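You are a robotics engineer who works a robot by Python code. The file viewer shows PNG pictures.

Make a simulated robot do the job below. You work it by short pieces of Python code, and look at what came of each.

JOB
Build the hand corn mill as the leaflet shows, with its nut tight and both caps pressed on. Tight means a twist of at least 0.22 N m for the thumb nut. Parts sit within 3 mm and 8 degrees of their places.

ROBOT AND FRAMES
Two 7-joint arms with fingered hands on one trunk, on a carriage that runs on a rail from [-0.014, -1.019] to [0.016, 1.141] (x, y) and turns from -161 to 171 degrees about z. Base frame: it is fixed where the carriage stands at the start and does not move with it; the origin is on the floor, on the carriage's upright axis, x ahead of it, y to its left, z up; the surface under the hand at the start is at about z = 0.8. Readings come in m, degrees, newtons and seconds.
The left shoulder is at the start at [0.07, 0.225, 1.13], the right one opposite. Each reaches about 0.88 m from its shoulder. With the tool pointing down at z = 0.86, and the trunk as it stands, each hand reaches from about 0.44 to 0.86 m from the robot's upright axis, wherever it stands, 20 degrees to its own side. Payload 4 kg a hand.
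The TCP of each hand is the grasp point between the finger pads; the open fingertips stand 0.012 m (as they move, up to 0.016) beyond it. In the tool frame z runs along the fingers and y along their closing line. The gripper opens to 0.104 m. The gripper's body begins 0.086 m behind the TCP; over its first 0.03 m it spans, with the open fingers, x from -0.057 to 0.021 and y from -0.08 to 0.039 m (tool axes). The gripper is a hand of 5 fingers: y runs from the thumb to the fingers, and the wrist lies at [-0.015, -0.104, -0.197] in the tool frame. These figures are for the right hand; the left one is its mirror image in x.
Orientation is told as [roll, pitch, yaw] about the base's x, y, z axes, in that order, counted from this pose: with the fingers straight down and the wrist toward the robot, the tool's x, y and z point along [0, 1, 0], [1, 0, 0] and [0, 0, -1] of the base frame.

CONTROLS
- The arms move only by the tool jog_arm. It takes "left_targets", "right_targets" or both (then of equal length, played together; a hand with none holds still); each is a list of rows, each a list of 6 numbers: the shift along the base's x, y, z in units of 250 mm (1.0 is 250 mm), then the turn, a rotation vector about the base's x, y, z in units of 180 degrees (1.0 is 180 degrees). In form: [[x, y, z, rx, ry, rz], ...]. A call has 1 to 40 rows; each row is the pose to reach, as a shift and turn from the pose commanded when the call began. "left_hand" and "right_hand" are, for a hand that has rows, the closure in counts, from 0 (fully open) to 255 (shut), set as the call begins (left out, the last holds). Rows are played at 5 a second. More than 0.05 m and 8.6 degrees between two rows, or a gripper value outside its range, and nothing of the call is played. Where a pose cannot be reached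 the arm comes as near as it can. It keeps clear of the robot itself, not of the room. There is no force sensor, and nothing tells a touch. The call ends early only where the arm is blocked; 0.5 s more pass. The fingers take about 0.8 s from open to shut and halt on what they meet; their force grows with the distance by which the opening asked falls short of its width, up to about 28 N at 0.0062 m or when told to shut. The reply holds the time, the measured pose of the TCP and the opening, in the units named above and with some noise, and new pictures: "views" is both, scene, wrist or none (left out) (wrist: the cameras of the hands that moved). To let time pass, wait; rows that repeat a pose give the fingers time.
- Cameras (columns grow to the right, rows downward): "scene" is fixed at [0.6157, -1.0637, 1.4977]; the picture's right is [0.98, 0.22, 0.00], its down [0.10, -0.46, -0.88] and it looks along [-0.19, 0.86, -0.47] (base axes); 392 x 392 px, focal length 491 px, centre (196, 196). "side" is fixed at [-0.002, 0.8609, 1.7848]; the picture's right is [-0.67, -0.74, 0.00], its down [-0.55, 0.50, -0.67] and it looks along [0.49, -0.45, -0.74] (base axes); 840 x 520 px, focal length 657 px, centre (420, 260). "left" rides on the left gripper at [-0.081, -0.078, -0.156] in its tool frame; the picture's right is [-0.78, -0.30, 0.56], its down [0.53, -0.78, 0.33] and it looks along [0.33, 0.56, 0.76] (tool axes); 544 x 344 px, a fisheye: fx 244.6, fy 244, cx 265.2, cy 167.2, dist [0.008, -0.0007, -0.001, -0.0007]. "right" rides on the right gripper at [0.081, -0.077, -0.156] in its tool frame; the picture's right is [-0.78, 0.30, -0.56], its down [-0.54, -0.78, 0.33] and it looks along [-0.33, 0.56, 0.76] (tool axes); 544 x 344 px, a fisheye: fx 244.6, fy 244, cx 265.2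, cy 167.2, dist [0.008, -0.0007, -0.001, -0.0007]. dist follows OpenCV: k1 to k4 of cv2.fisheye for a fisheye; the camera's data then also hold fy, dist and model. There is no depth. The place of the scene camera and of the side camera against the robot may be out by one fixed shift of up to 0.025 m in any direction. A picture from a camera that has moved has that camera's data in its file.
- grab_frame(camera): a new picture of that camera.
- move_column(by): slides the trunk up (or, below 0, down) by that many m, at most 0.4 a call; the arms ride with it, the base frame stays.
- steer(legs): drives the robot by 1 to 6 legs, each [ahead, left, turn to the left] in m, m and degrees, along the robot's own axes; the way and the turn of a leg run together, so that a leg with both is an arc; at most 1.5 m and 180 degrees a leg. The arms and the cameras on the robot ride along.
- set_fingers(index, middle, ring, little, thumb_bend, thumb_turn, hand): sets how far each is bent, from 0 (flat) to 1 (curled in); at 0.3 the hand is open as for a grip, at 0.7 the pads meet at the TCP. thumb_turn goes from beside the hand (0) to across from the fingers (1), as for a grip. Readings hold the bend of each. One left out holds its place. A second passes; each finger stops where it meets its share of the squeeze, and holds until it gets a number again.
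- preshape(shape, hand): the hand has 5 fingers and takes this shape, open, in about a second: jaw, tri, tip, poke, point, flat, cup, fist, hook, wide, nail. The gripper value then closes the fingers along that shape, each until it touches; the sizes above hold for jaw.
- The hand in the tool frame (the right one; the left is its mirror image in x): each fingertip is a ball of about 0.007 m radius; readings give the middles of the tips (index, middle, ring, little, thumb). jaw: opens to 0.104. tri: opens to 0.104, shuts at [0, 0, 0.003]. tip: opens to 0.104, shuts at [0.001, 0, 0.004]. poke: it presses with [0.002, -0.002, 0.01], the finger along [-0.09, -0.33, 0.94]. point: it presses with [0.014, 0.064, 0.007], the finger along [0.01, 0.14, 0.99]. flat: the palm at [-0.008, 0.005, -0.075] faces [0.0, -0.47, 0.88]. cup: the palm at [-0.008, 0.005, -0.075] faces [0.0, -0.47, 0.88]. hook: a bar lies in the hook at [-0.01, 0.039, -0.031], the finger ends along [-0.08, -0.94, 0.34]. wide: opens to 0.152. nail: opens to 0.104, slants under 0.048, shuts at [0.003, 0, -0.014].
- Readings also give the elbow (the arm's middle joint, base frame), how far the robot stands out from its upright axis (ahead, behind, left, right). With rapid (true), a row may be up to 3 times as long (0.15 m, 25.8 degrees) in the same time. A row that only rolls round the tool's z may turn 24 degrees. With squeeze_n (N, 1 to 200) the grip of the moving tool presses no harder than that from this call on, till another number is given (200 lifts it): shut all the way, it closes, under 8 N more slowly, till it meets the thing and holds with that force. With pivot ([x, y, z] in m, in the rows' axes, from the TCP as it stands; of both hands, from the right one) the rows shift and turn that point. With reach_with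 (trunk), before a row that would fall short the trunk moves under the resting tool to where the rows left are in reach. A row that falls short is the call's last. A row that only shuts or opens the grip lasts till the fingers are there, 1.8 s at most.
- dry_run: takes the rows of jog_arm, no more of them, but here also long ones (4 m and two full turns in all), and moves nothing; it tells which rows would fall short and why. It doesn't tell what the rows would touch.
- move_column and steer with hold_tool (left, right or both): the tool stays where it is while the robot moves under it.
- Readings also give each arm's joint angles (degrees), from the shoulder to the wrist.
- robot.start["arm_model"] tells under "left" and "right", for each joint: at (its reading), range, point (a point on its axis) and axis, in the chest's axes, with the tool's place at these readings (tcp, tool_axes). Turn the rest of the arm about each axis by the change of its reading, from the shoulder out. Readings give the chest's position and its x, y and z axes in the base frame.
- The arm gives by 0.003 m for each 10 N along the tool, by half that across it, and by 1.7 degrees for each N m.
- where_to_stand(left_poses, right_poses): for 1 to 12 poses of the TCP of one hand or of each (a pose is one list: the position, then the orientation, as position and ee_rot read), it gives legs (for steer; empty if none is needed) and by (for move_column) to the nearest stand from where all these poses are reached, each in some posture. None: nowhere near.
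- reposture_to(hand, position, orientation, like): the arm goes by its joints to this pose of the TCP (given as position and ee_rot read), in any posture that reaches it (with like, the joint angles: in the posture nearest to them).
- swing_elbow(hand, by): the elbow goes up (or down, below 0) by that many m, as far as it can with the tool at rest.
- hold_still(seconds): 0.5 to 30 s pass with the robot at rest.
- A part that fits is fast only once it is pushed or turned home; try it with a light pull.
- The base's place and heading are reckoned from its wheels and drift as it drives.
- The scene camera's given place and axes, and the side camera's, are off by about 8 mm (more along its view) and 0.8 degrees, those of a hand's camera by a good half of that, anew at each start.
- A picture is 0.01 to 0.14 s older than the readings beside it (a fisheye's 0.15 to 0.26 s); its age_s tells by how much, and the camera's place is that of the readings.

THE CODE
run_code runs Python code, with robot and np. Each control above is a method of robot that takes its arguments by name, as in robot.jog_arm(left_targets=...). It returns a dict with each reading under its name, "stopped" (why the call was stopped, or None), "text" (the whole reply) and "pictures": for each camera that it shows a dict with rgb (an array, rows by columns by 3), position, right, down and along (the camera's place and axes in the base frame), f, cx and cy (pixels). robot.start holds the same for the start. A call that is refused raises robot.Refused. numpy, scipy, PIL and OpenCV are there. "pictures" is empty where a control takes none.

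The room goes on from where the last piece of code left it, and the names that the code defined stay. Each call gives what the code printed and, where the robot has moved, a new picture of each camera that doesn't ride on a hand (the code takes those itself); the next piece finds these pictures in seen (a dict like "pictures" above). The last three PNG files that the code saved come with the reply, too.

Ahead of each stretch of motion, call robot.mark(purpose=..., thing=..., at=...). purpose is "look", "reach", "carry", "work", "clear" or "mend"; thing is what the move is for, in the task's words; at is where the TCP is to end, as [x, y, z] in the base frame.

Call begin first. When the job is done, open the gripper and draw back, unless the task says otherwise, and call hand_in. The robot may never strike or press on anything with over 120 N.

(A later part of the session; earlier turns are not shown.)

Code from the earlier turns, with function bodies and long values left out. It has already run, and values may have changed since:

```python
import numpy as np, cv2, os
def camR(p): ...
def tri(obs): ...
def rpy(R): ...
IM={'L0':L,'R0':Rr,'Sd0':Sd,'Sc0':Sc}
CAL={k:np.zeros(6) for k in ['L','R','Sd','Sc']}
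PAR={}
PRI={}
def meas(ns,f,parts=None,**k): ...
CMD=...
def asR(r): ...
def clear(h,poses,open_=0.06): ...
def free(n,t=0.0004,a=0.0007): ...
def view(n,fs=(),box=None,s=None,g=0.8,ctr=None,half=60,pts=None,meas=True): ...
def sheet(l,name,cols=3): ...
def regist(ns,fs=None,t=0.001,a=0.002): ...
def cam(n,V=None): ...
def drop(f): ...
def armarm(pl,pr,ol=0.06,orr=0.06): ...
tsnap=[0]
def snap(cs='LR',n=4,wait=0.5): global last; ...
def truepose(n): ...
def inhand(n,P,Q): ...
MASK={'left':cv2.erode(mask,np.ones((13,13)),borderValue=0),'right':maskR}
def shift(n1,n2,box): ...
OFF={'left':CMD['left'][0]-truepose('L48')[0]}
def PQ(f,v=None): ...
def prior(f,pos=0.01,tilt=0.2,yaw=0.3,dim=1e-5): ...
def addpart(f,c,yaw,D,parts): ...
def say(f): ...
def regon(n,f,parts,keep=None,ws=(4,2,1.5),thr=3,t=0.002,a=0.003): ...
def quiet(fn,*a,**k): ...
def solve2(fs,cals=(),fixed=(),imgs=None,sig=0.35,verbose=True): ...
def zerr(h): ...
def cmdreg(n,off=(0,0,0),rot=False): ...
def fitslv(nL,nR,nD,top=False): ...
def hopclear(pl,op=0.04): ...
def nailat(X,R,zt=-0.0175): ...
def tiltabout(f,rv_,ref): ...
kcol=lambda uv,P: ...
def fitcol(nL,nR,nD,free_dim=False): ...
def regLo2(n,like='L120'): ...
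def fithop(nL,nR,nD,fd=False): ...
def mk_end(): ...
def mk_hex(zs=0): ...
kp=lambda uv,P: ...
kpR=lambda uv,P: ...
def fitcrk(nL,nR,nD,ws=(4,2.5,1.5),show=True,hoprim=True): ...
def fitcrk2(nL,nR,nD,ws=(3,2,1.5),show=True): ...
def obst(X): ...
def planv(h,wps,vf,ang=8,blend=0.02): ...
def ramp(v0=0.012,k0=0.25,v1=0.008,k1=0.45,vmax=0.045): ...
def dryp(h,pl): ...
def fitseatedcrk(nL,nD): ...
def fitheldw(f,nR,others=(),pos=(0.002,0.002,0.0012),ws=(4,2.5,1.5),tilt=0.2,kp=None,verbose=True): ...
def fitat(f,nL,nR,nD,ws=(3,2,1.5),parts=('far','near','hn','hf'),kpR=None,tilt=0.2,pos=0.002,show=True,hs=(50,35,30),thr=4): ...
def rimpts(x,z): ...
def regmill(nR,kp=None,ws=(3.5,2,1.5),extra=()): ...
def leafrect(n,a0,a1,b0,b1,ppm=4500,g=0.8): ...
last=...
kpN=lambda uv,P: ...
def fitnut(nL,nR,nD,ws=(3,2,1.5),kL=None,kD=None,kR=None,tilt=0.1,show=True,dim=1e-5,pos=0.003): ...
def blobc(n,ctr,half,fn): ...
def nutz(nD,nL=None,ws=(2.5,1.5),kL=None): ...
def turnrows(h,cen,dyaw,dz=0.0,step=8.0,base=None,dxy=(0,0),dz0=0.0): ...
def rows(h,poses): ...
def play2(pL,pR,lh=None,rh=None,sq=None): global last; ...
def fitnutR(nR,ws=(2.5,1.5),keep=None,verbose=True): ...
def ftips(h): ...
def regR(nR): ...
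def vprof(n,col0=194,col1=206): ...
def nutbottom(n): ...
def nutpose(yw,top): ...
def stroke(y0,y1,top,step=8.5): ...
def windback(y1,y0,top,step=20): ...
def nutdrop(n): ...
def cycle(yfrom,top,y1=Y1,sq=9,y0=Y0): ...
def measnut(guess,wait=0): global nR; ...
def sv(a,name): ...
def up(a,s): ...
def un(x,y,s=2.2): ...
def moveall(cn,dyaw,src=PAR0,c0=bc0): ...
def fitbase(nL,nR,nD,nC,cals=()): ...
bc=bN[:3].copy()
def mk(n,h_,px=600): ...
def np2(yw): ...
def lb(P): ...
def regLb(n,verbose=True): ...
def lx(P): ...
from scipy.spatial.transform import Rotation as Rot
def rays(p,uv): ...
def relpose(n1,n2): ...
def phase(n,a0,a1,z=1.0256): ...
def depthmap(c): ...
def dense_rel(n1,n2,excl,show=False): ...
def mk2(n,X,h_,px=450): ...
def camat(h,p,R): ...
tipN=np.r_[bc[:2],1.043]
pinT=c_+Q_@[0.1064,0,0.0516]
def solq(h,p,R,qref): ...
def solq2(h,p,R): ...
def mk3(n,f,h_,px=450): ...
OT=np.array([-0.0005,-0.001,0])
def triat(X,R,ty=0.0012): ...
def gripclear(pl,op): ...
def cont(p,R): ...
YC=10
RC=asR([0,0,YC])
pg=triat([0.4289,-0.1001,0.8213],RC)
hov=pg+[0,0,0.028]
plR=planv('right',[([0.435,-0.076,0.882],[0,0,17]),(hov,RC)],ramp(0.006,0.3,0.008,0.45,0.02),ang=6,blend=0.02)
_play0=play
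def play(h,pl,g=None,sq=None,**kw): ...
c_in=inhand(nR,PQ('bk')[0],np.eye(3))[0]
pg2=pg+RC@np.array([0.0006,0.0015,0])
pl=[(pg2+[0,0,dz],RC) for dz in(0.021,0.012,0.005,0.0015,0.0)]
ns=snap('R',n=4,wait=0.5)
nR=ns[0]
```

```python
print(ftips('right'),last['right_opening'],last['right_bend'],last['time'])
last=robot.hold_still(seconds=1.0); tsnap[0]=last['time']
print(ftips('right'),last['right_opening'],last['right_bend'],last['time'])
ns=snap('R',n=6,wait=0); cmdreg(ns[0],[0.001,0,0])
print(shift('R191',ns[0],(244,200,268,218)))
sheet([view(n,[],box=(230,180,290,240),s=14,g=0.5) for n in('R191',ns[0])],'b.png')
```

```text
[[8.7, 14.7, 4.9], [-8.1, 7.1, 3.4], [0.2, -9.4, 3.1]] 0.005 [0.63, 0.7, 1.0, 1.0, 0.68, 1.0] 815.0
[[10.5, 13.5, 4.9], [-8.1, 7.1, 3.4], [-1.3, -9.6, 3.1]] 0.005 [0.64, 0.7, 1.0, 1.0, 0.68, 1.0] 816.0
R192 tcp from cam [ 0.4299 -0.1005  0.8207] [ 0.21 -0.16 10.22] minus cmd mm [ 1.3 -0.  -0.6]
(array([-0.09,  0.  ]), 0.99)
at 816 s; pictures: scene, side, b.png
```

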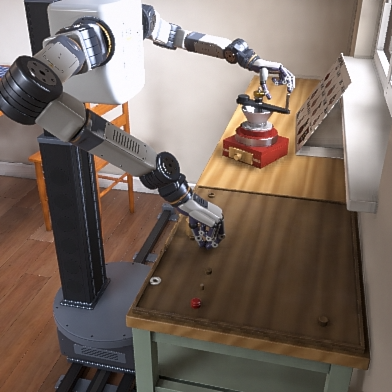

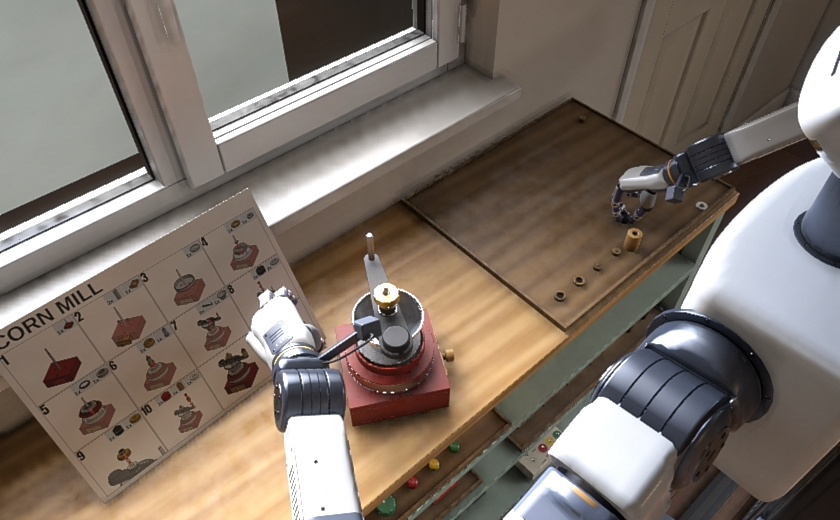

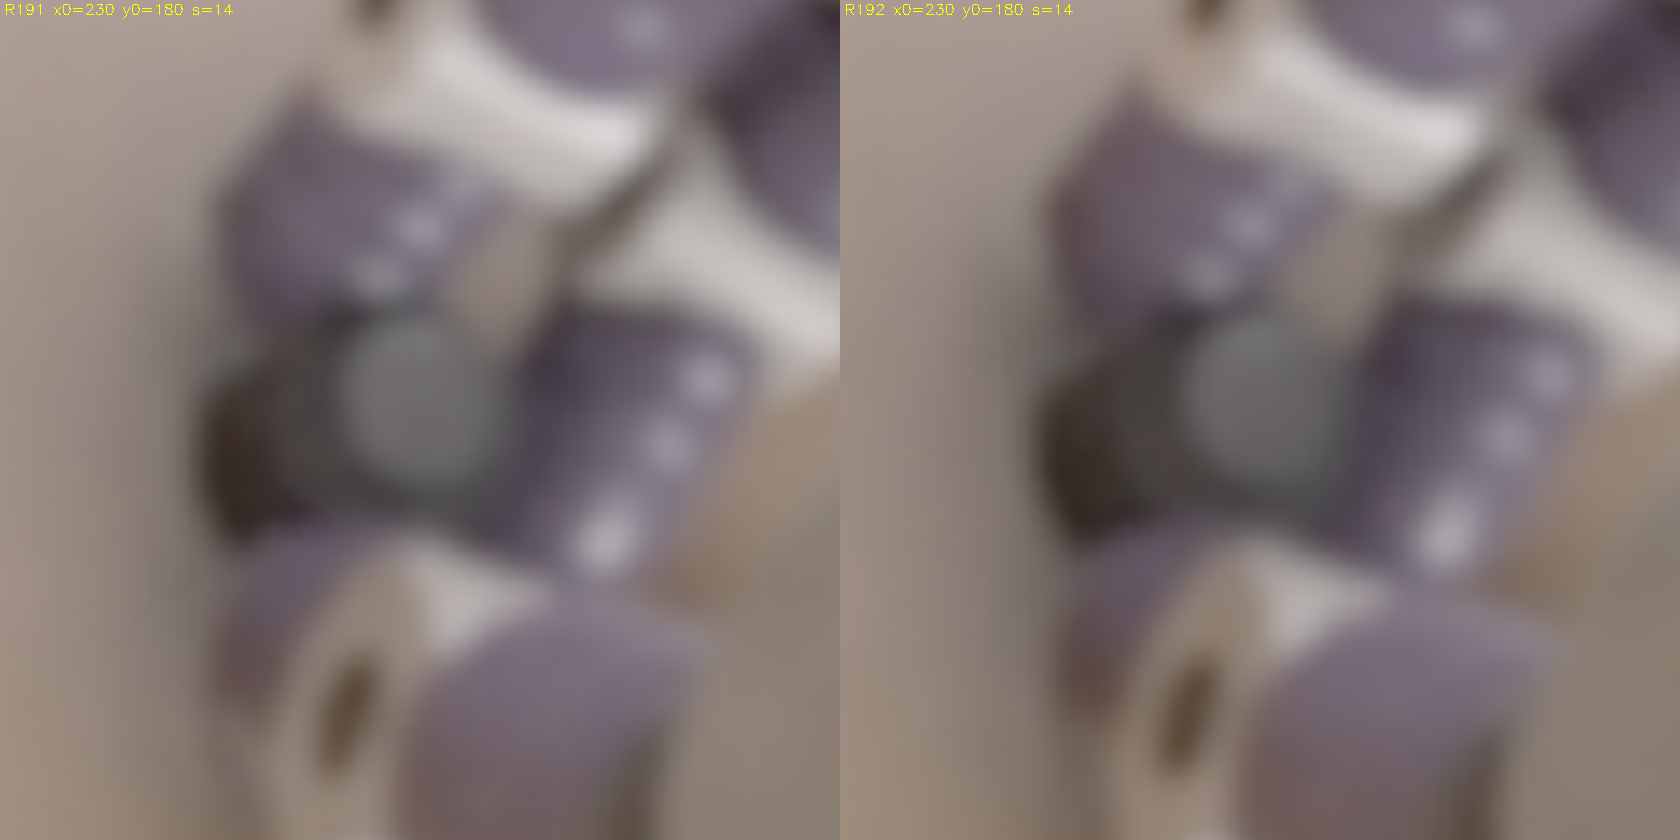

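```python
p_=CMD['right'][0]
robot.mark(purpose='carry',thing='black cap',at=[float(x) for x in tipN+[0,0,0.012]])
r=play('right',[(p_+[0,0,dz],RC) for dz in(0.003,0.009,0.016,0.02)])
n1=snap('R',n=6,wait=0.5)[0]; print(ftips('right'))
last=robot.hold_still(seconds=1.5); tsnap[0]=last['time']
n2=snap('R',n=6,wait=0)[0]; print(ftips('right'))
for a,b in(('R192',n1),(n1,n2)): print('cap',shift(a,b,(250,201,268,216)),'index',shift(a,b,(250,188,268,201)),'thumb',shift(a,b,(246,218,266,238)),'middle',shift(a,b,(268,200,286,222)))
sheet([view(n,[],box=(230,180,290,240),s=14,g=0.5) for n in(n1,n2)],'b.png')
```

```text
t 817.1 right pos [0.4302, -0.1, 0.8408] err mm [ 1.6  0.5 -0.5] rot [0.3, -0.1, 10.1] open 0.0044 q [108.1, 86.3, -147.0, 118.6, -147.9, 27.1, -122.3]
R193 tcp from cam [ 0.4297 -0.1001  0.84  ] [ 0.37 -0.26 10.18] minus cmd mm [ 1.1  0.4 -1.3]
[[10.5, 13.5, 4.9], [-8.1, 7.1, 3.4], [-1.3, -9.6, 3.1]]
R194 tcp from cam [ 0.4297 -0.1001  0.84  ] [ 0.37 -0.25 10.19] minus cmd mm [ 1.1  0.4 -1.3]
[[8.9, 14.5, 5.0], [-9.0, 8.5, 3.7], [1.2, -10.2, 2.2]]
cap (array([0.29, 0.84]), 0.938) index (array([ 0.3 , -0.12]), 0.989) thumb (array([-0.27,  0.17]), 0.972) middle (array([-0.16,  0.24]), 0.963)
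cap (array([-0.91, -0.8 ]), 0.982) index (array([ 0.19, -0.48]), 0.977) thumb (array([-1.72, -0.52]), 0.988) middle (array([-0.66, -1.05]), 0.994)
at 819 s; pictures: scene, side, b.png
```

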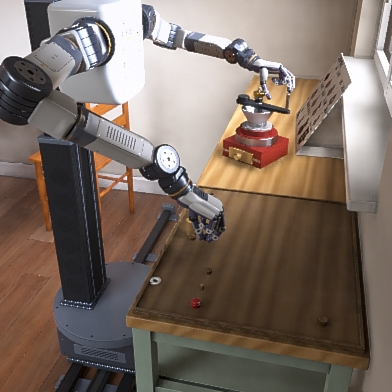

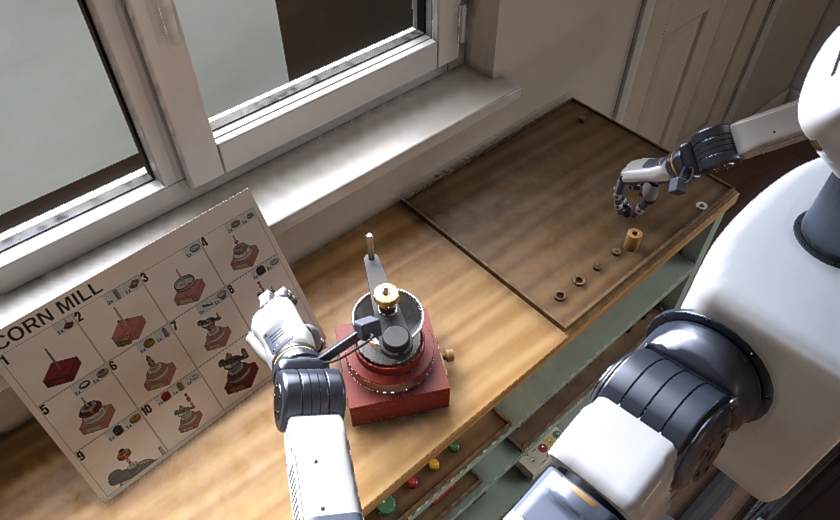

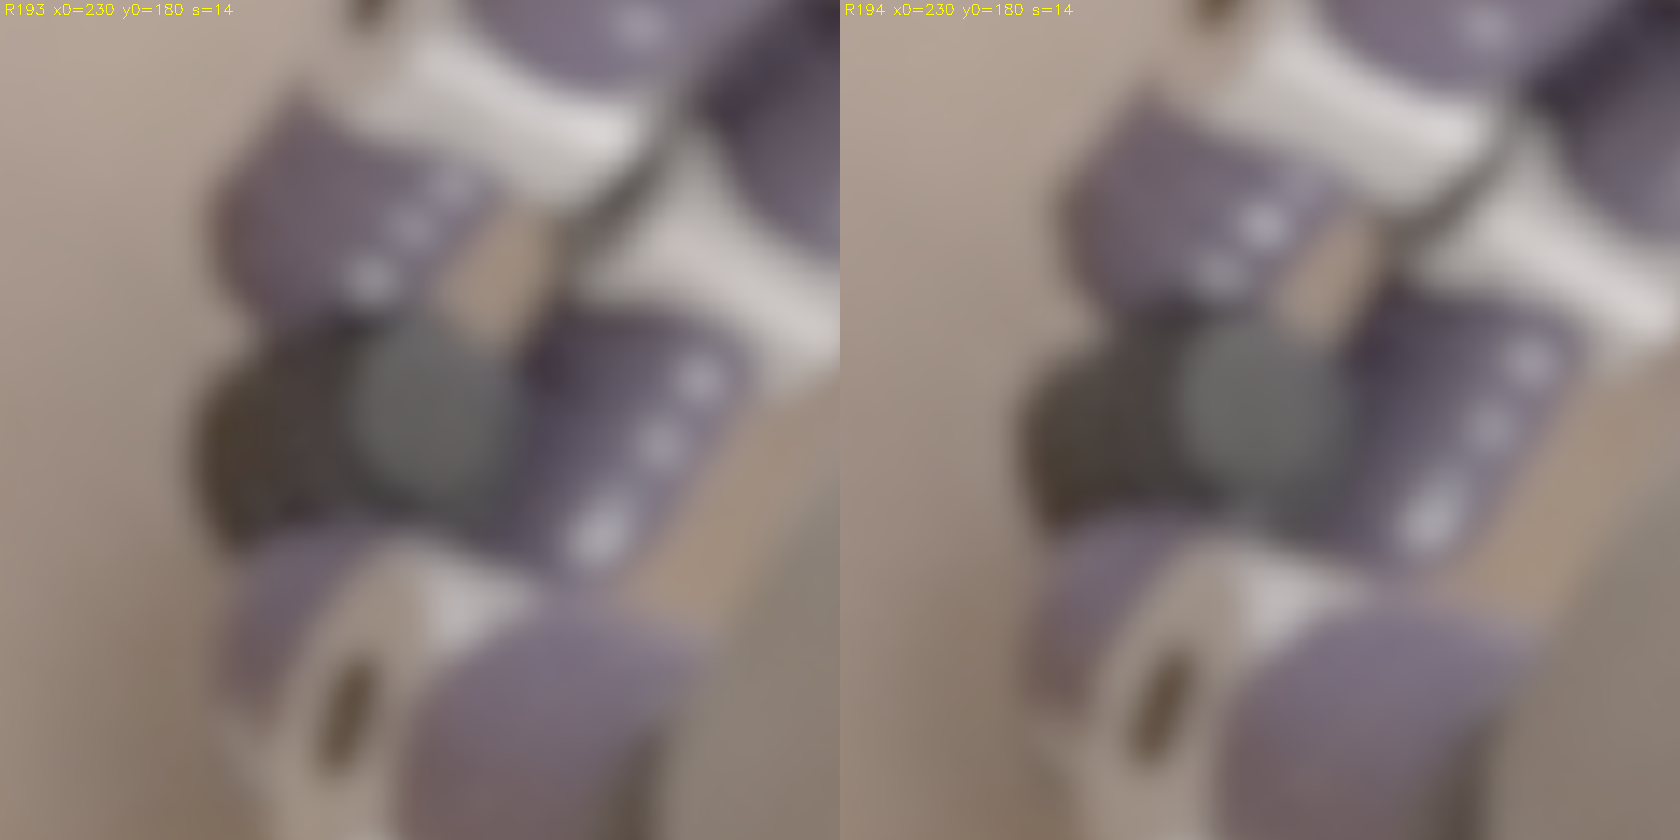

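```python
seq=[n2]
for k in range(3):
    last=robot.hold_still(seconds=0.8); tsnap[0]=last['time']
    n_=quiet(snap,'R',n=4,wait=0)[0]; seq.append(n_)
    print(n_,ftips('right'),'cap',shift('R193',n_,(242,201,268,216))[0],'index',shift('R193',n_,(250,188,268,201))[0],'thumb',shift('R193',n_,(246,218,266,238))[0],'middle',shift('R193',n_,(268,200,286,222))[0])
sheet([view(n,[],box=(230,180,290,240),s=10,g=0.5) for n in seq[1:]],'b.png')
```

```text
R195 [[8.9, 14.5, 5.0], [-7.8, 8.3, 3.3], [1.2, -10.2, 2.2]] cap [-0.7  -0.77] index [ 0.18 -0.5 ] thumb [-1.74 -0.53] middle [-0.68 -1.04]
R196 [[9.5, 13.0, 5.3], [-7.8, 8.3, 3.3], [0.3, -9.8, 2.3]] cap [-0.48 -0.3 ] index [-0.1  -0.26] thumb [-0.64  0.25] middle [-0.58 -1.37]
R197 [[9.6, 13.8, 5.2], [-9.1, 7.8, 4.1], [0.3, -9.8, 2.3]] cap [-0.35 -0.49] index [ 0.54 -0.33] thumb [-1.02  0.23] middle [-0.87 -0.62]
at 822 s; pictures: scene, side, b.png
```

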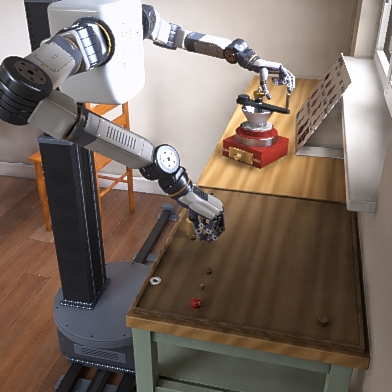

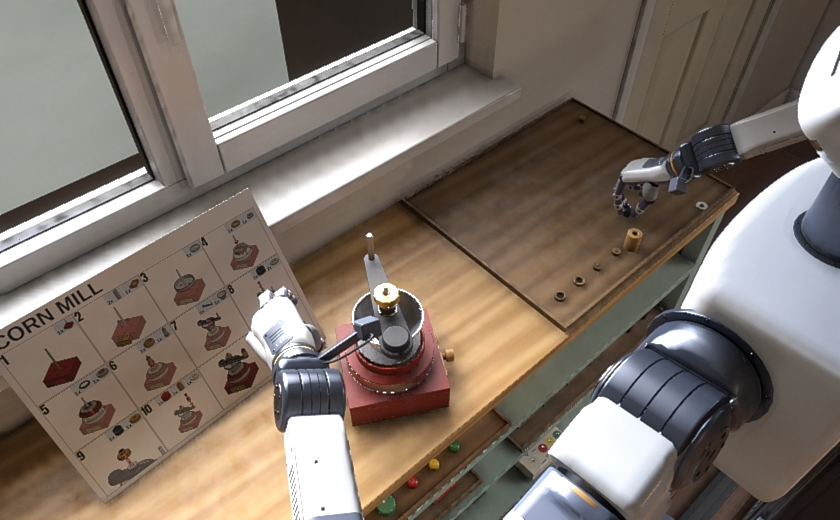

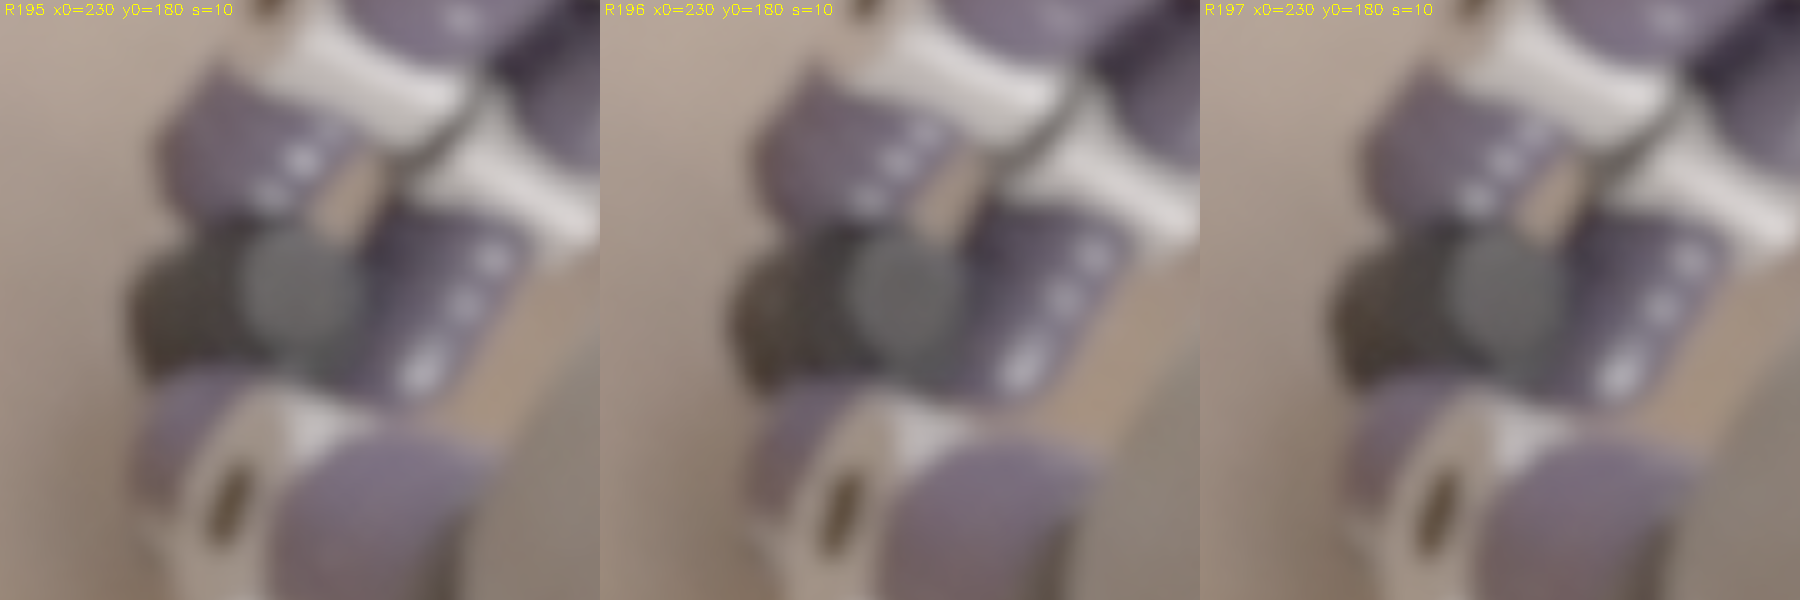

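```python
IM['L189']['cmd']=CMD['left']; cmdreg('L189',OFF['left'])
addpart('rodt',np.r_[bc[:2],1.0435],0,{'r':0.004},{'sil':('sil','0,0,-0.002,-0.014,r',5),'far':('far','0,0,-0.0003,r-0.0004',6,60),'cc':('pt','0,0,0')})
addpart('pinm',pinT,0,{'r':0.0052},{'sil':('sil','0,0,-0.003,-0.046,r',10),'far':('far','0,0,-0.0003,r-0.0004',6,60),'cc':('pt','0,0,0'),'foot':('near','0,0,-0.0516,r',6,60)})
sheet([view('L189',['base','crk','hop','nt','rodt'],box=(300,70,500,344),s=4,meas=False),view('Sd189',['base','crk','hop','nt','rodt'],box=(325,220,465,430),s=5,meas=False)],'a.png',2)
```

```text
at 822 s; pictures: a.png
```

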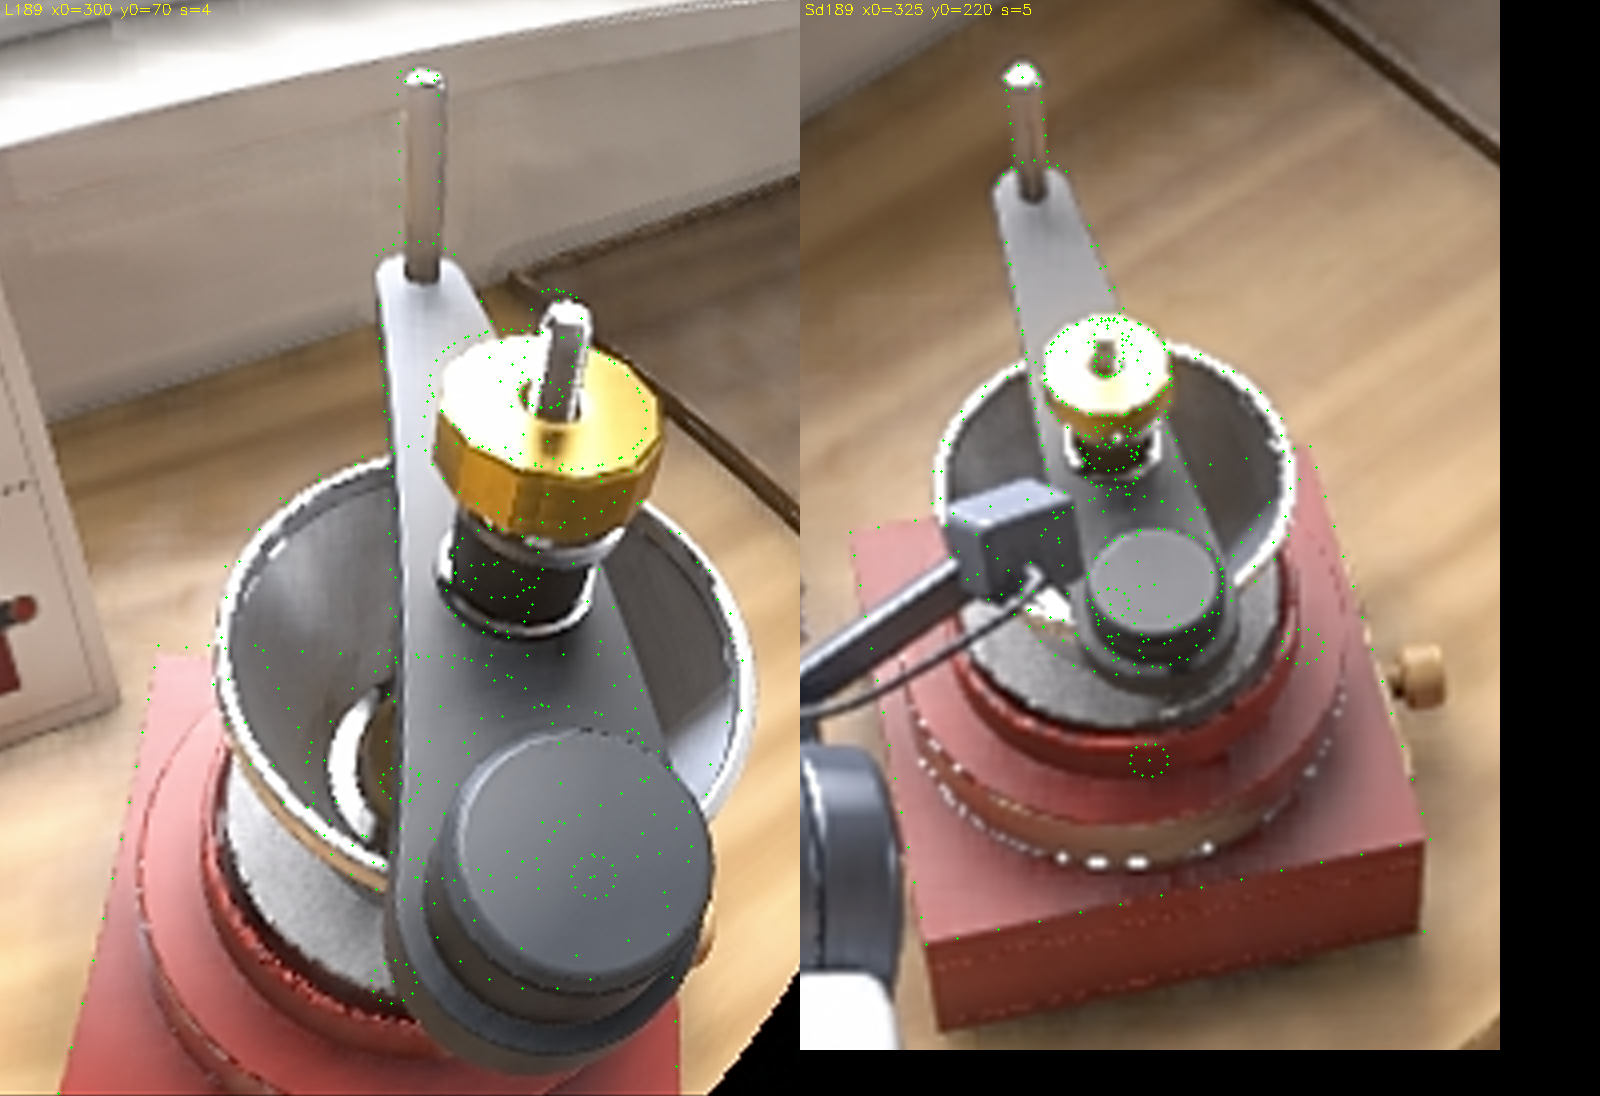

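```python
FSm=['base','rodt','pinm','nt','crk','hop']
def vis_hop(n):
    o=cam(n)['position']
    def k(uv,P):
        X=P+(o-P)*(0.985-P[2])/(o[2]-P[2]); X2=P+(o-P)*(1.02-P[2])/(o[2]-P[2])
        return abs(lx(X)[1])>0.032 and np.hypot(*(X2-bc)[:2])>0.025 and (n[0] not in 'LR' or MASK[{'L':'left','R':'right'}[n[0]]][int(uv[1]),int(uv[0])])
    return k
def measmill(w):
    for f in FSm: drop(f)
    meas(['L183','L188'],'base',['F','Rt','Lf','B'],w=w,thr=4,keep=lambda uv,P: lb(P)[1]<-0.045)
    meas(['L189'],'base',['F','Rt','Lf','B'],w=w,thr=4,keep=lambda uv,P: lb(P)[1]>0.068)
    meas(['R183'],'base',['F','Rt','Lf','B'],w=min(w,2),thr=2,keep=lambda uv,P: lb(P)[1]<-0.03 and abs(lb(P)[0])>0.045)
    meas(['Sd189'],'base',['F','Rt','Lf','B'],w=1.5,thr=3,keep=lambda uv,P: lb(P)[0]<-0.079 or (lb(P)[1]<-0.079 and abs(lb(P)[0])>0.045) or (lb(P)[1]>0.079 and (lb(P)[0]<-0.05 or lb(P)[0]>0.05)))
    meas(['Sc189'],'base',['F','Rt','Lf','B'],w=1.5,thr=3,keep=lambda uv,P: lb(P)[0]>0.079 or (lb(P)[1]<-0.079 and abs(lb(P)[0])>0.045))
    for n in['L183','L188','L189']:
        meas([n],'rodt',['sil','far'],w=w,thr=4); meas([n],'pinm',['sil','far','foot'],w=w,thr=3); meas([n],'crk',['cwf'],w=w,thr=3)
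        meas([n],'nt',['far','tn','sil'],w=w,thr=4); meas([n],'hop',['rim'],w=w,thr=4,keep=vis_hop(n))
    for n in['R183','Sd189','Sc189']:
        meas([n],'pinm',['sil','far'],w=1.5,thr=3) if n!='R183' else None
        meas([n],'crk',['cwf'],w=1.5,thr=3); meas([n],'nt',['far','sil','near'],w=1.5,thr=3); meas([n],'hop',['rim'],w=1.5,thr=4,keep=vis_hop(n))
    meas(['R183'],'rodt',['sil'],w=1.5,thr=3)
PRI['base']=(PAR['base'].copy(),np.r_[0.002,0.002,1e-5,0.02,[1e-5]*8])
prior('rodt',[0.002,0.002,0.003],1e-4,1e-5,0.0003); prior('pinm',[0.003,0.003,0.003],0.03,1e-5,0.0003); prior('nt',0.002,0.01,1e-5,0.0003); prior('crk',0.002,0.02,0.03,1e-5); prior('hop',0.002,0.02,1e-5,1e-5)
for n in['L183','L188','L189']: free(n,0.003,0.005)
for w in(4,3,2,1.5):
    measmill(w); solve2(FSm,['L183','L188','L189'],verbose=(w==1.5))
for f in FSm[1:]: say(f)
sheet([view('L189',['rodt','pinm','nt'],box=(380,80,480,220),s=7),view('Sd189',['pinm','nt','rodt'],box=(355,225,405,325),s=10)],'a.png',2)
```

```text
calL183 [-0.4  1.3 -2.1 -0.4 -6.6 -6.5] +- [0.3 0.4 0.3 1.7 1.6 1.7]
calL188 [-0.6 -2.  -0.9  9.6 -9.7 -6.5] +- [0.4 0.6 0.3 2.  1.7 2.2]
calL189 [ -1.2   4.1   3.1 -12.2   0.1  -1.6] +- [0.3 0.4 0.4 1.8 1.9 1.6]
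base [ 480.1  492.2  864.3 -514.8   80.    31.1] +- [0.2 0.2 0.  1.8 0.  0. ]
rodt [ 479.3  492.4 1043.2   -0.    -0.     0. ] +- [0.1 0.1 0.2 0.1 0.1 0. ]
pinm [ 575.5  444.6 1041.5    9.6   29.9   -0. ] +- [0.3 0.2 0.3 4.  5.5 0. ]
nt [ 480.2  492.7 1026.9    6.8   -6.7 2430.6] +- [0.1 0.1 0.1 5.3 5.1 0. ]
crk [ 479.6  493.8  989.4  -27.2    4.6 -480. ] +- [ 0.6  1.2  0.8 12.7 13.3 22.4]
hop [477.6 493.8 974.    1.6  -6.9 768.1] +- [0.1 0.1 0.2 4.  4.6 0. ]
{('L183', 'base'): (16, 0.13), ('L188', 'base'): (15, 0.25), ('L189', 'base'): (12, 0.3), ('R183', 'base'): (12, 0.43), ('Sd189', 'base'): (20, 0.27), ('Sc189', 'base'): (10, 0.29), ('L183', 'rodt'): (15, 0.63), ('L183', 'pinm'): (31, 0.24), ('L183', 'crk'): (9, 0.18), ('L183', 'nt'): (31, 0.49), ('L183', 'hop'): (15, 0.64), ('L188', 'rodt'): (16, 0.49), ('L188', 'pinm'): (32, 0.18), ('L188', 'crk'): (10, 0.23), ('L188', 'nt'): (32, 0.31), ('L188', 'hop'): (10, 0.47), ('L189', 'rodt'): (13, 0.2), ('L189', 'pinm'): (32, 0.12), ('L189', 'crk'): (6, 0.46), ('L189', 'nt'): (29, 0.46), ('L189', 'hop'): (17, 0.19), ('R183', 'crk'): (10, 0.19), ('R183', 'nt'): (26, 0.39), ('R183', 'hop'): (14, 0.39), ('Sd189', 'pinm'): (26, 0.15), ('Sd189', 'crk'): (10, 0.46), ('Sd189', 'nt'): (34, 0.43), ('Sd189', 'hop'): (18, 0.49), ('Sc189', 'pinm'): (26, 0.28), ('Sc189', 'crk'): (10, 0.21), ('Sc189', 'nt'): (30, 0.34), ('Sc189', 'hop'): (16, 0.48), ('R183', 'rodt'): (8, 0.14)}
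rodt c [0.4793 0.4924 1.0432] from rod mm [-0.3  0.5] axis deg [-0.  0.] yaw 0.0 {'r': np.float64(4.0)}
pinm c [0.5755 0.4446 1.0415] from rod mm [ 95.9 -47.3] axis deg [ 1.7 -0.5] yaw -0.0 {'r': np.float64(5.0)}
nt c [0.4802 0.4927 1.0269] from rod mm [0.5 0.8] axis deg [-0.4 -0.4] yaw 139.3 {'r': np.float64(18.2), 'ri': np.float64(3.9), 'h': np.float64(11.0)}
crk c [0.4796 0.4938 0.9894] from rod mm [-0.   1.8] axis deg [0.3 1.6] yaw -27.5 {'Lp': np.float64(106.4), 'Lc': np.float64(59.7), 'w0': np.float64(23.9), 'w1': np.float64(11.8), 't': np.float64(9.4), 'rc': np.float64(19.3), 'hc': np.float64(12.4), 'rp': np.float64(5.2), 'hp': np.float64(51.6), 'a': np.float64(8.3)}
hop c [0.4776 0.4938 0.974 ] from rod mm [-2.1  1.9] axis deg [-0.4 -0.1] yaw 44.0 {'r': np.float64(52.9), 'ro': np.float64(55.4), 'H': np.float64(57.0), 'rn': np.float64(32.7), 'hn': np.float64(13.5), 'ri': np.float64(28.3), 'hi': np.float64(45.0), 'rb': np.float64(31.6)}
at 822 s; pictures: a.png
```

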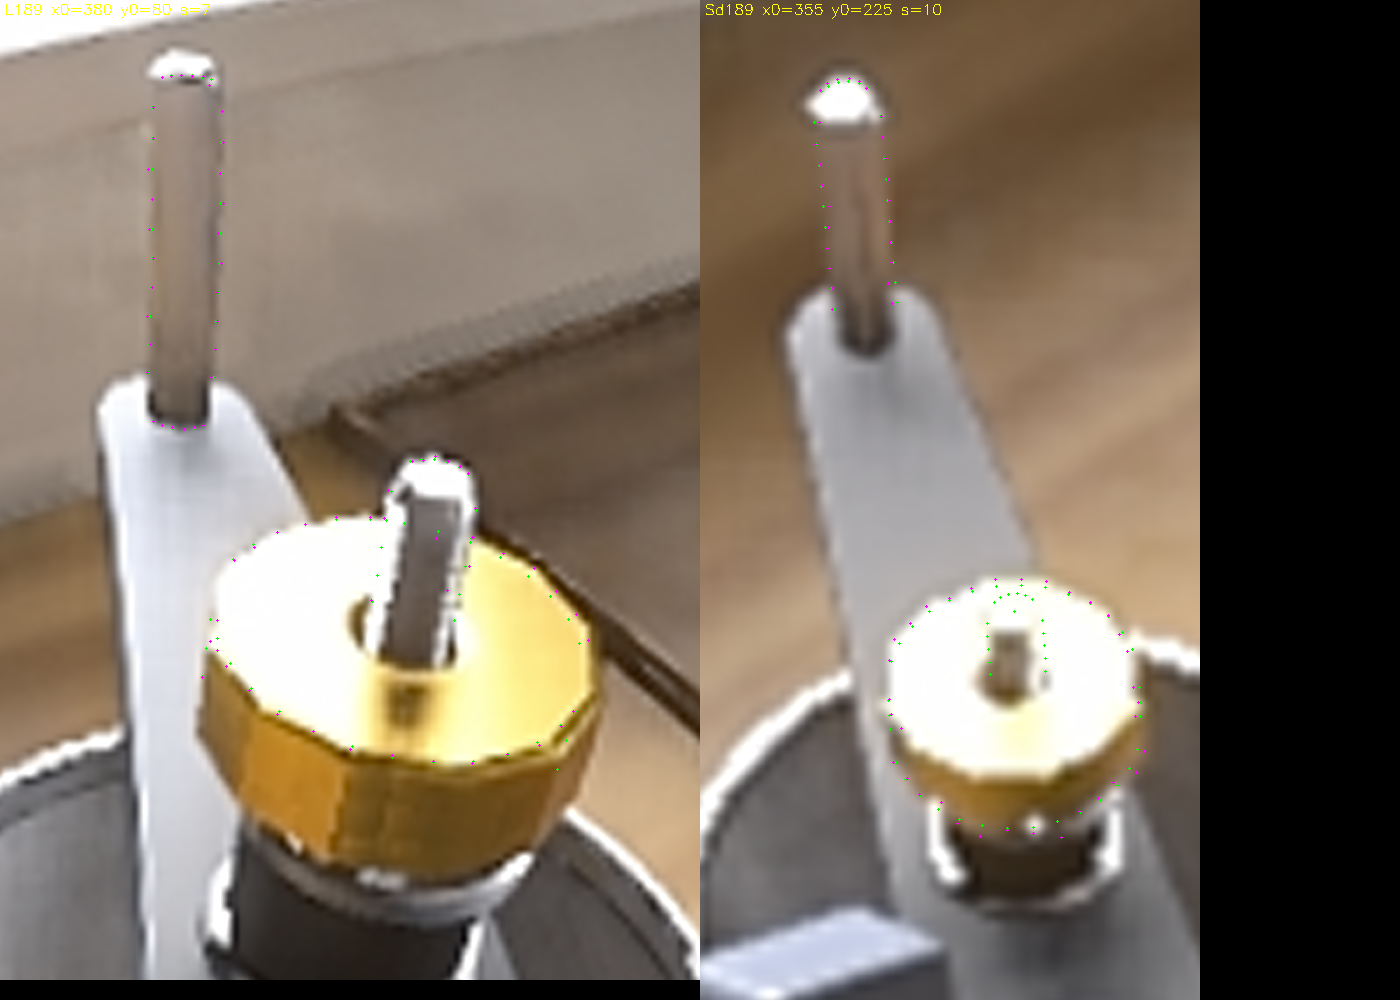

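```python
ROD=np.array([0.4797,0.4925,1.0432]); LREF='L189'
YR=25; RR=asR([0,0,YR]); capin=np.array([0.0044,0.0027,0.0]); ORod=np.array([0.0003,-0.0008,0.0])
hv=ROD+[0,0,0.012+0.0095]-RR@capin+ORod
p_=CMD['right'][0]
W=[(p_+[0.008,0.015,0.06],[0,0,12]),([0.455,0.16,1.04],[0,0,20]),([0.474,0.40,1.085],RR),(hv+[0,-0.005,0.012],RR),(hv,RR)]
pl=planv('right',W,ramp(0.012,0.3,0.006,0.4,0.045),ang=7,blend=0.04)
print(len(pl),clear('right',pl,0.016),gripclear(pl,0.016),armarm([CMD['left']]*len(pl),pl,0.036,0.016))
for p,R in pl[-7:]: print(np.round(p,4))
ok=dryp('right',pl)
```

```text
20 {'rod': (0.012, 19, 14), 'stack3': (0.028, 19, 23)} 0.039 (np.float64(0.067), 19)
[0.4703 0.3539 1.0764]
[0.4737 0.398  1.082 ]
[0.4762 0.4338 1.0815]
[0.4778 0.4576 1.078 ]
[0.4788 0.4736 1.0754]
[0.4794 0.4836 1.0714]
[0.4794 0.4866 1.0647]
20 rows: every row is in reach
right
at 822 s; pictures: scene, side
```

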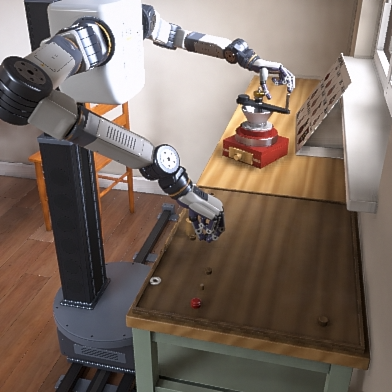

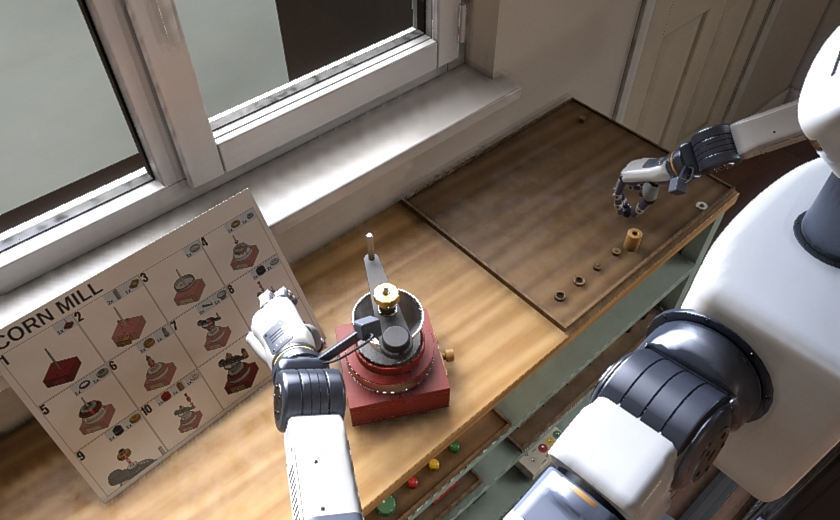

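```python
robot.mark(purpose='carry',thing='black cap',at=[float(x) for x in hv-[0,0,0.016]])
r=play('right',pl); print(ftips('right'))
ns=snap('LRDC',n=6,wait=0.5); nL,nR,nD,nCc=ns
def regL(n,like=None):
    like=like or LREF
    CAL[n]=CAL[like].copy()+np.r_[np.array(IM[like]['position'])-IM[n]['position'],0,0,0]
    CAL[n][3:]=Rot.from_matrix(Rot.from_rotvec(CAL[like][3:]).as_matrix()@camR(IM[like])@camR(IM[n]).T).as_rotvec()
    a=shift(like,n,(410,245,485,335)); b=shift(like,n,(350,185,400,260)); c=shift(like,n,(215,85,290,125)); print('left picture moved',a,b,c)
regL(nL); cmdreg(nR,ORod)
PAR['bk'][:3]=ROD+[0,0,0.012+0.0148]; drop('bk')
sheet([view(nL,['bk','rodt'],ctr=ROD+[0,0,0.012],half=50,s=9,meas=False,g=0.6),view(nR,['bk','rodt','nt'],ctr=ROD+[0,0,0.012],half=50,s=9,meas=False,g=0.6)],'a.png',2)
sheet([view(nD,['bk','rodt'],ctr=ROD+[0,0,0.012],half=25,s=16,meas=False,g=0.6),view(nCc,['bk','rodt'],ctr=ROD+[0,0,0.012],half=16,s=25,meas=False,g=0.6)],'b.png',2)
```

```text
t 826.0 right pos [0.4799, 0.4864, 1.0666] err mm [ 0.5 -0.2  1.9] rot [0.3, 0.0, 25.1] open 0.0047 q [100.6, -5.0, -93.8, 91.7, -115.7, 74.4, -102.3]
[[9.8, 13.8, 5.4], [-8.2, 8.8, 3.7], [-0.1, -9.3, 3.4]]
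L198 tcp from cam [0.5378 0.6024 0.9913] [-27.68 -23.59   3.61] minus cmd mm [ 2.4 -1.3 -2.3]
R198 tcp from cam [0.4802 0.4861 1.066 ] [ 0.18 -0.11 25.12] minus cmd mm [ 0.8 -0.5  1.3]
left picture moved (array([ 0.07, -0.38]), 0.955) (array([ 0.28, -0.32]), 0.96) (array([ 0.08, -0.12]), 0.991)
at 827 s; pictures: scene, side, a.png, b.png
```

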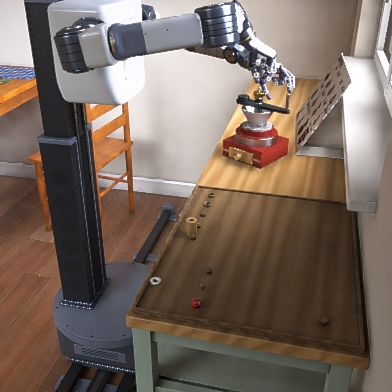

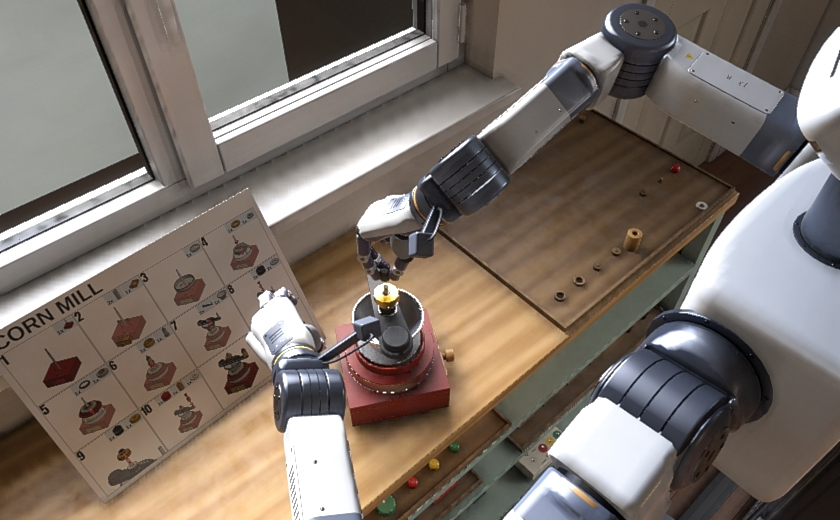

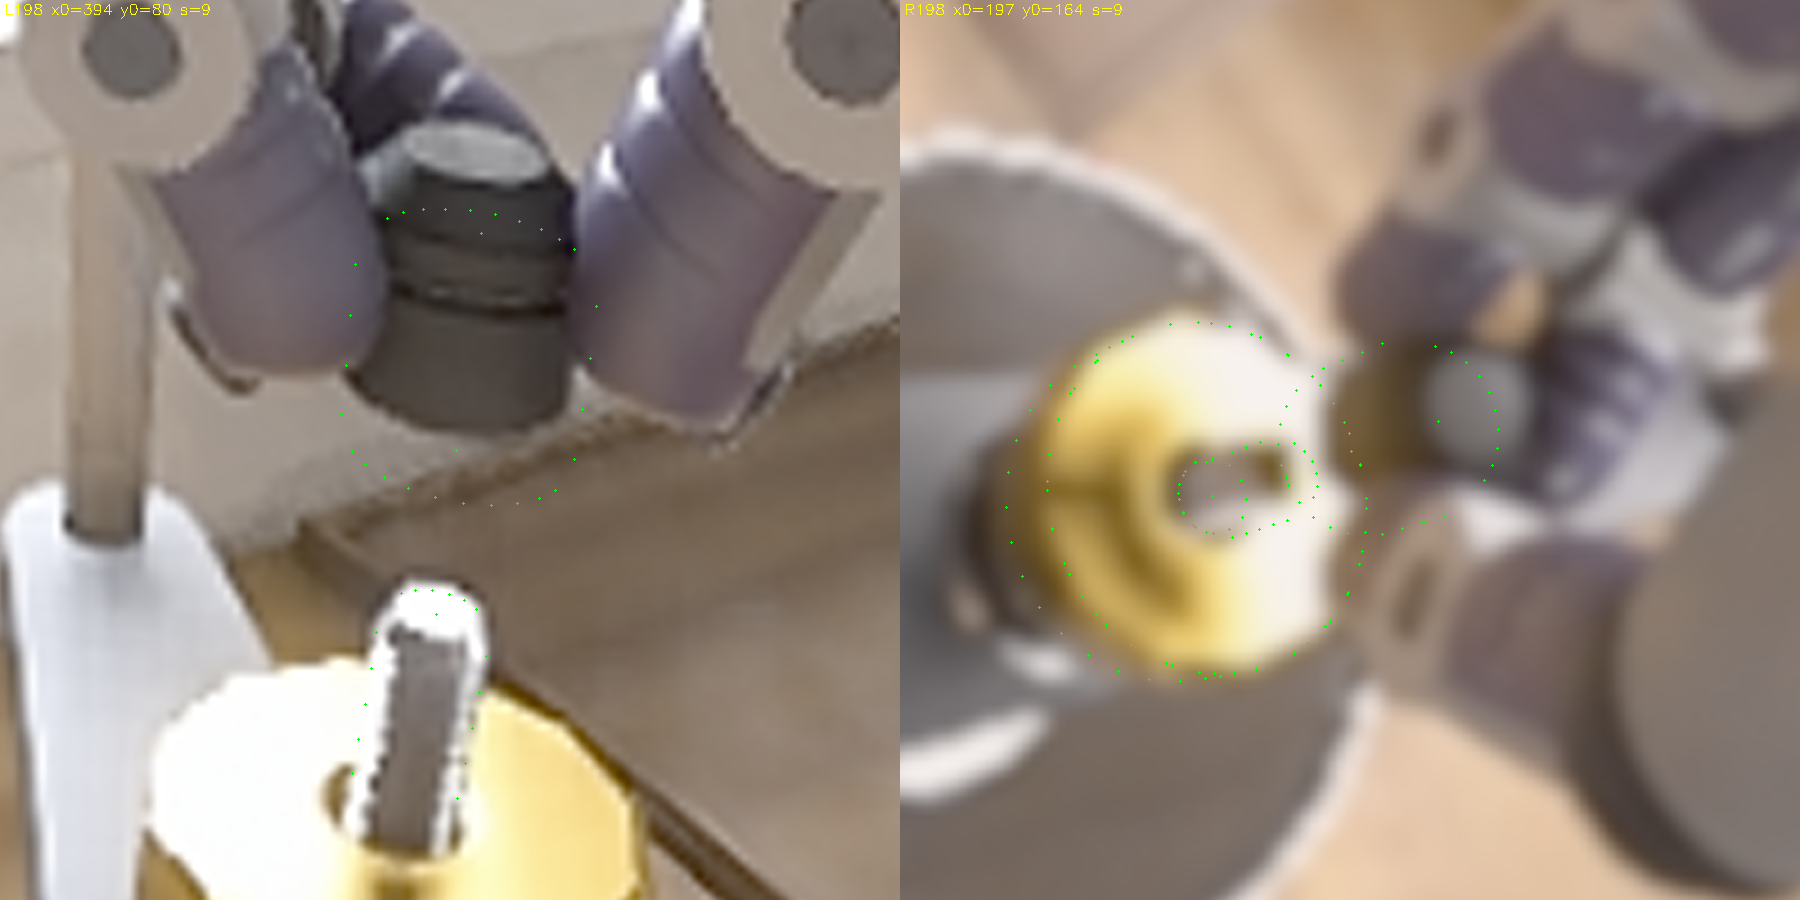

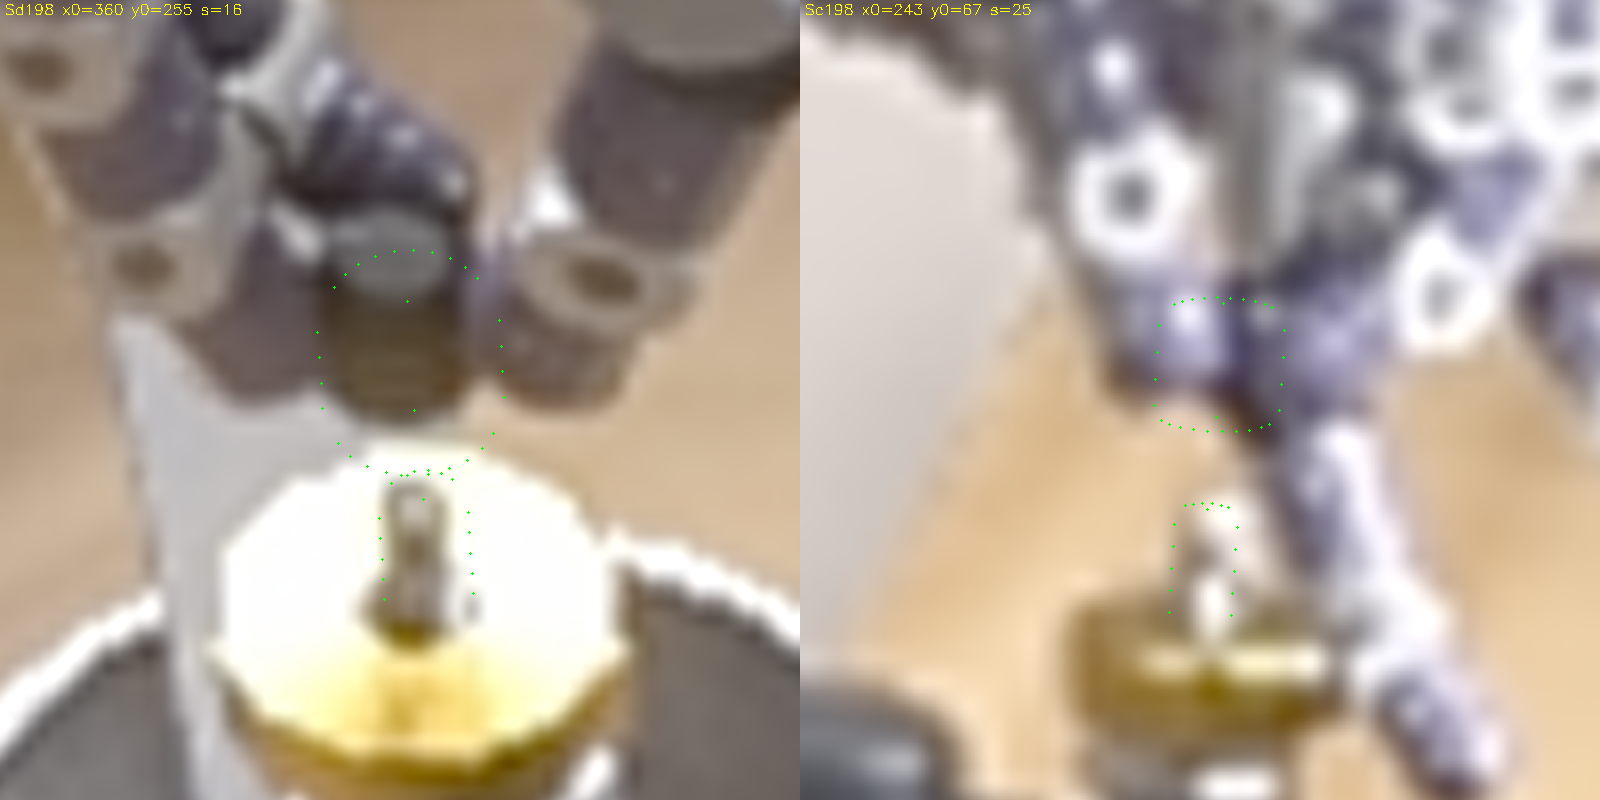

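```python
CAP2={'ftop':('circ','0,0,0,rt',16),'near':('near','0,0,-h+0.0002,r-0.0002',12,72),'sil':('sil','0,0,-h+0.0035,-h+0.0006,r',3),'gr':('near','0,0,-g,r',8,45),'sh':('circ','0,0,-0.0035,r',16),'cc':('pt','0,0,0'),'bc':('pt','0,0,-h')}
addpart('bk',ROD+[0.0005,0,0.012+0.0148+0.004],0,{'r':0.0077,'h':0.0148,'rt':0.005,'g':0.0072},CAP2)
def okR(uv,P): return MASK['right'][int(uv[1]),int(uv[0])] and uv[0]<243
def regRm(nR,extra=(),kp=okR,verbose=True,off=None):
    cmdreg(nR,ORod if off is None else off); free(nR,0.002,0.003)
    for w in(4,2.5,1.5):
        meas([nR],'nt',['far','near','sil'],w=w,thr=3,keep=kp); meas([nR],'crk',['cwf'],w=w,thr=3,keep=kp)
        meas([nR],'hop',['rim'],w=w,thr=4,keep=lambda uv,P,k=vis_hop(nR): k(uv,P) and kp(uv,P))
        for f_,ps_ in extra: meas([nR],f_,ps_,w=w,thr=3,keep=kp)
        quiet(regist,[nR],['nt','crk','hop']+[e[0] for e in extra],0.002,0.003)
    if verbose: print(nR,'cmd-true',np.round((IM[nR]['cmd'][0]-truepose(nR)[0])*1000,1),np.round(rpy(truepose(nR)[1]),2))
regRm(nR)
def regLm(nL):
    free(nL,0.003,0.005); 
    for w in(2,1.5):
        meas([nL],'base',['F','Rt','Lf','B'],w=w,thr=4,keep=lambda uv,P: lb(P)[1]>0.068); meas([nL],'crk',['cwf'],w=w,thr=3); meas([nL],'nt',['tn','sil'],w=w,thr=4); meas([nL],'hop',['rim'],w=w,thr=4,keep=vis_hop(nL))
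print(tri([(cam(nL),(394+478/9,80+152/9)),(cam(nR),(197+578/9,164+405/9))]))
sheet([view(nR,['rodt','nt','hop','crk'],box=(120,130,300,344),s=5,g=0.6)],'b.png',2)
```

```text
R198 cmd-true [ 1.1 -0.5 -3. ] [ 0.28 -0.12 25.13]
(array([0.4823, 0.4904, 1.074 ]), [np.float64(0.00032194856498011186), np.float64(0.00032194856498024674)])
at 827 s; pictures: b.png
```

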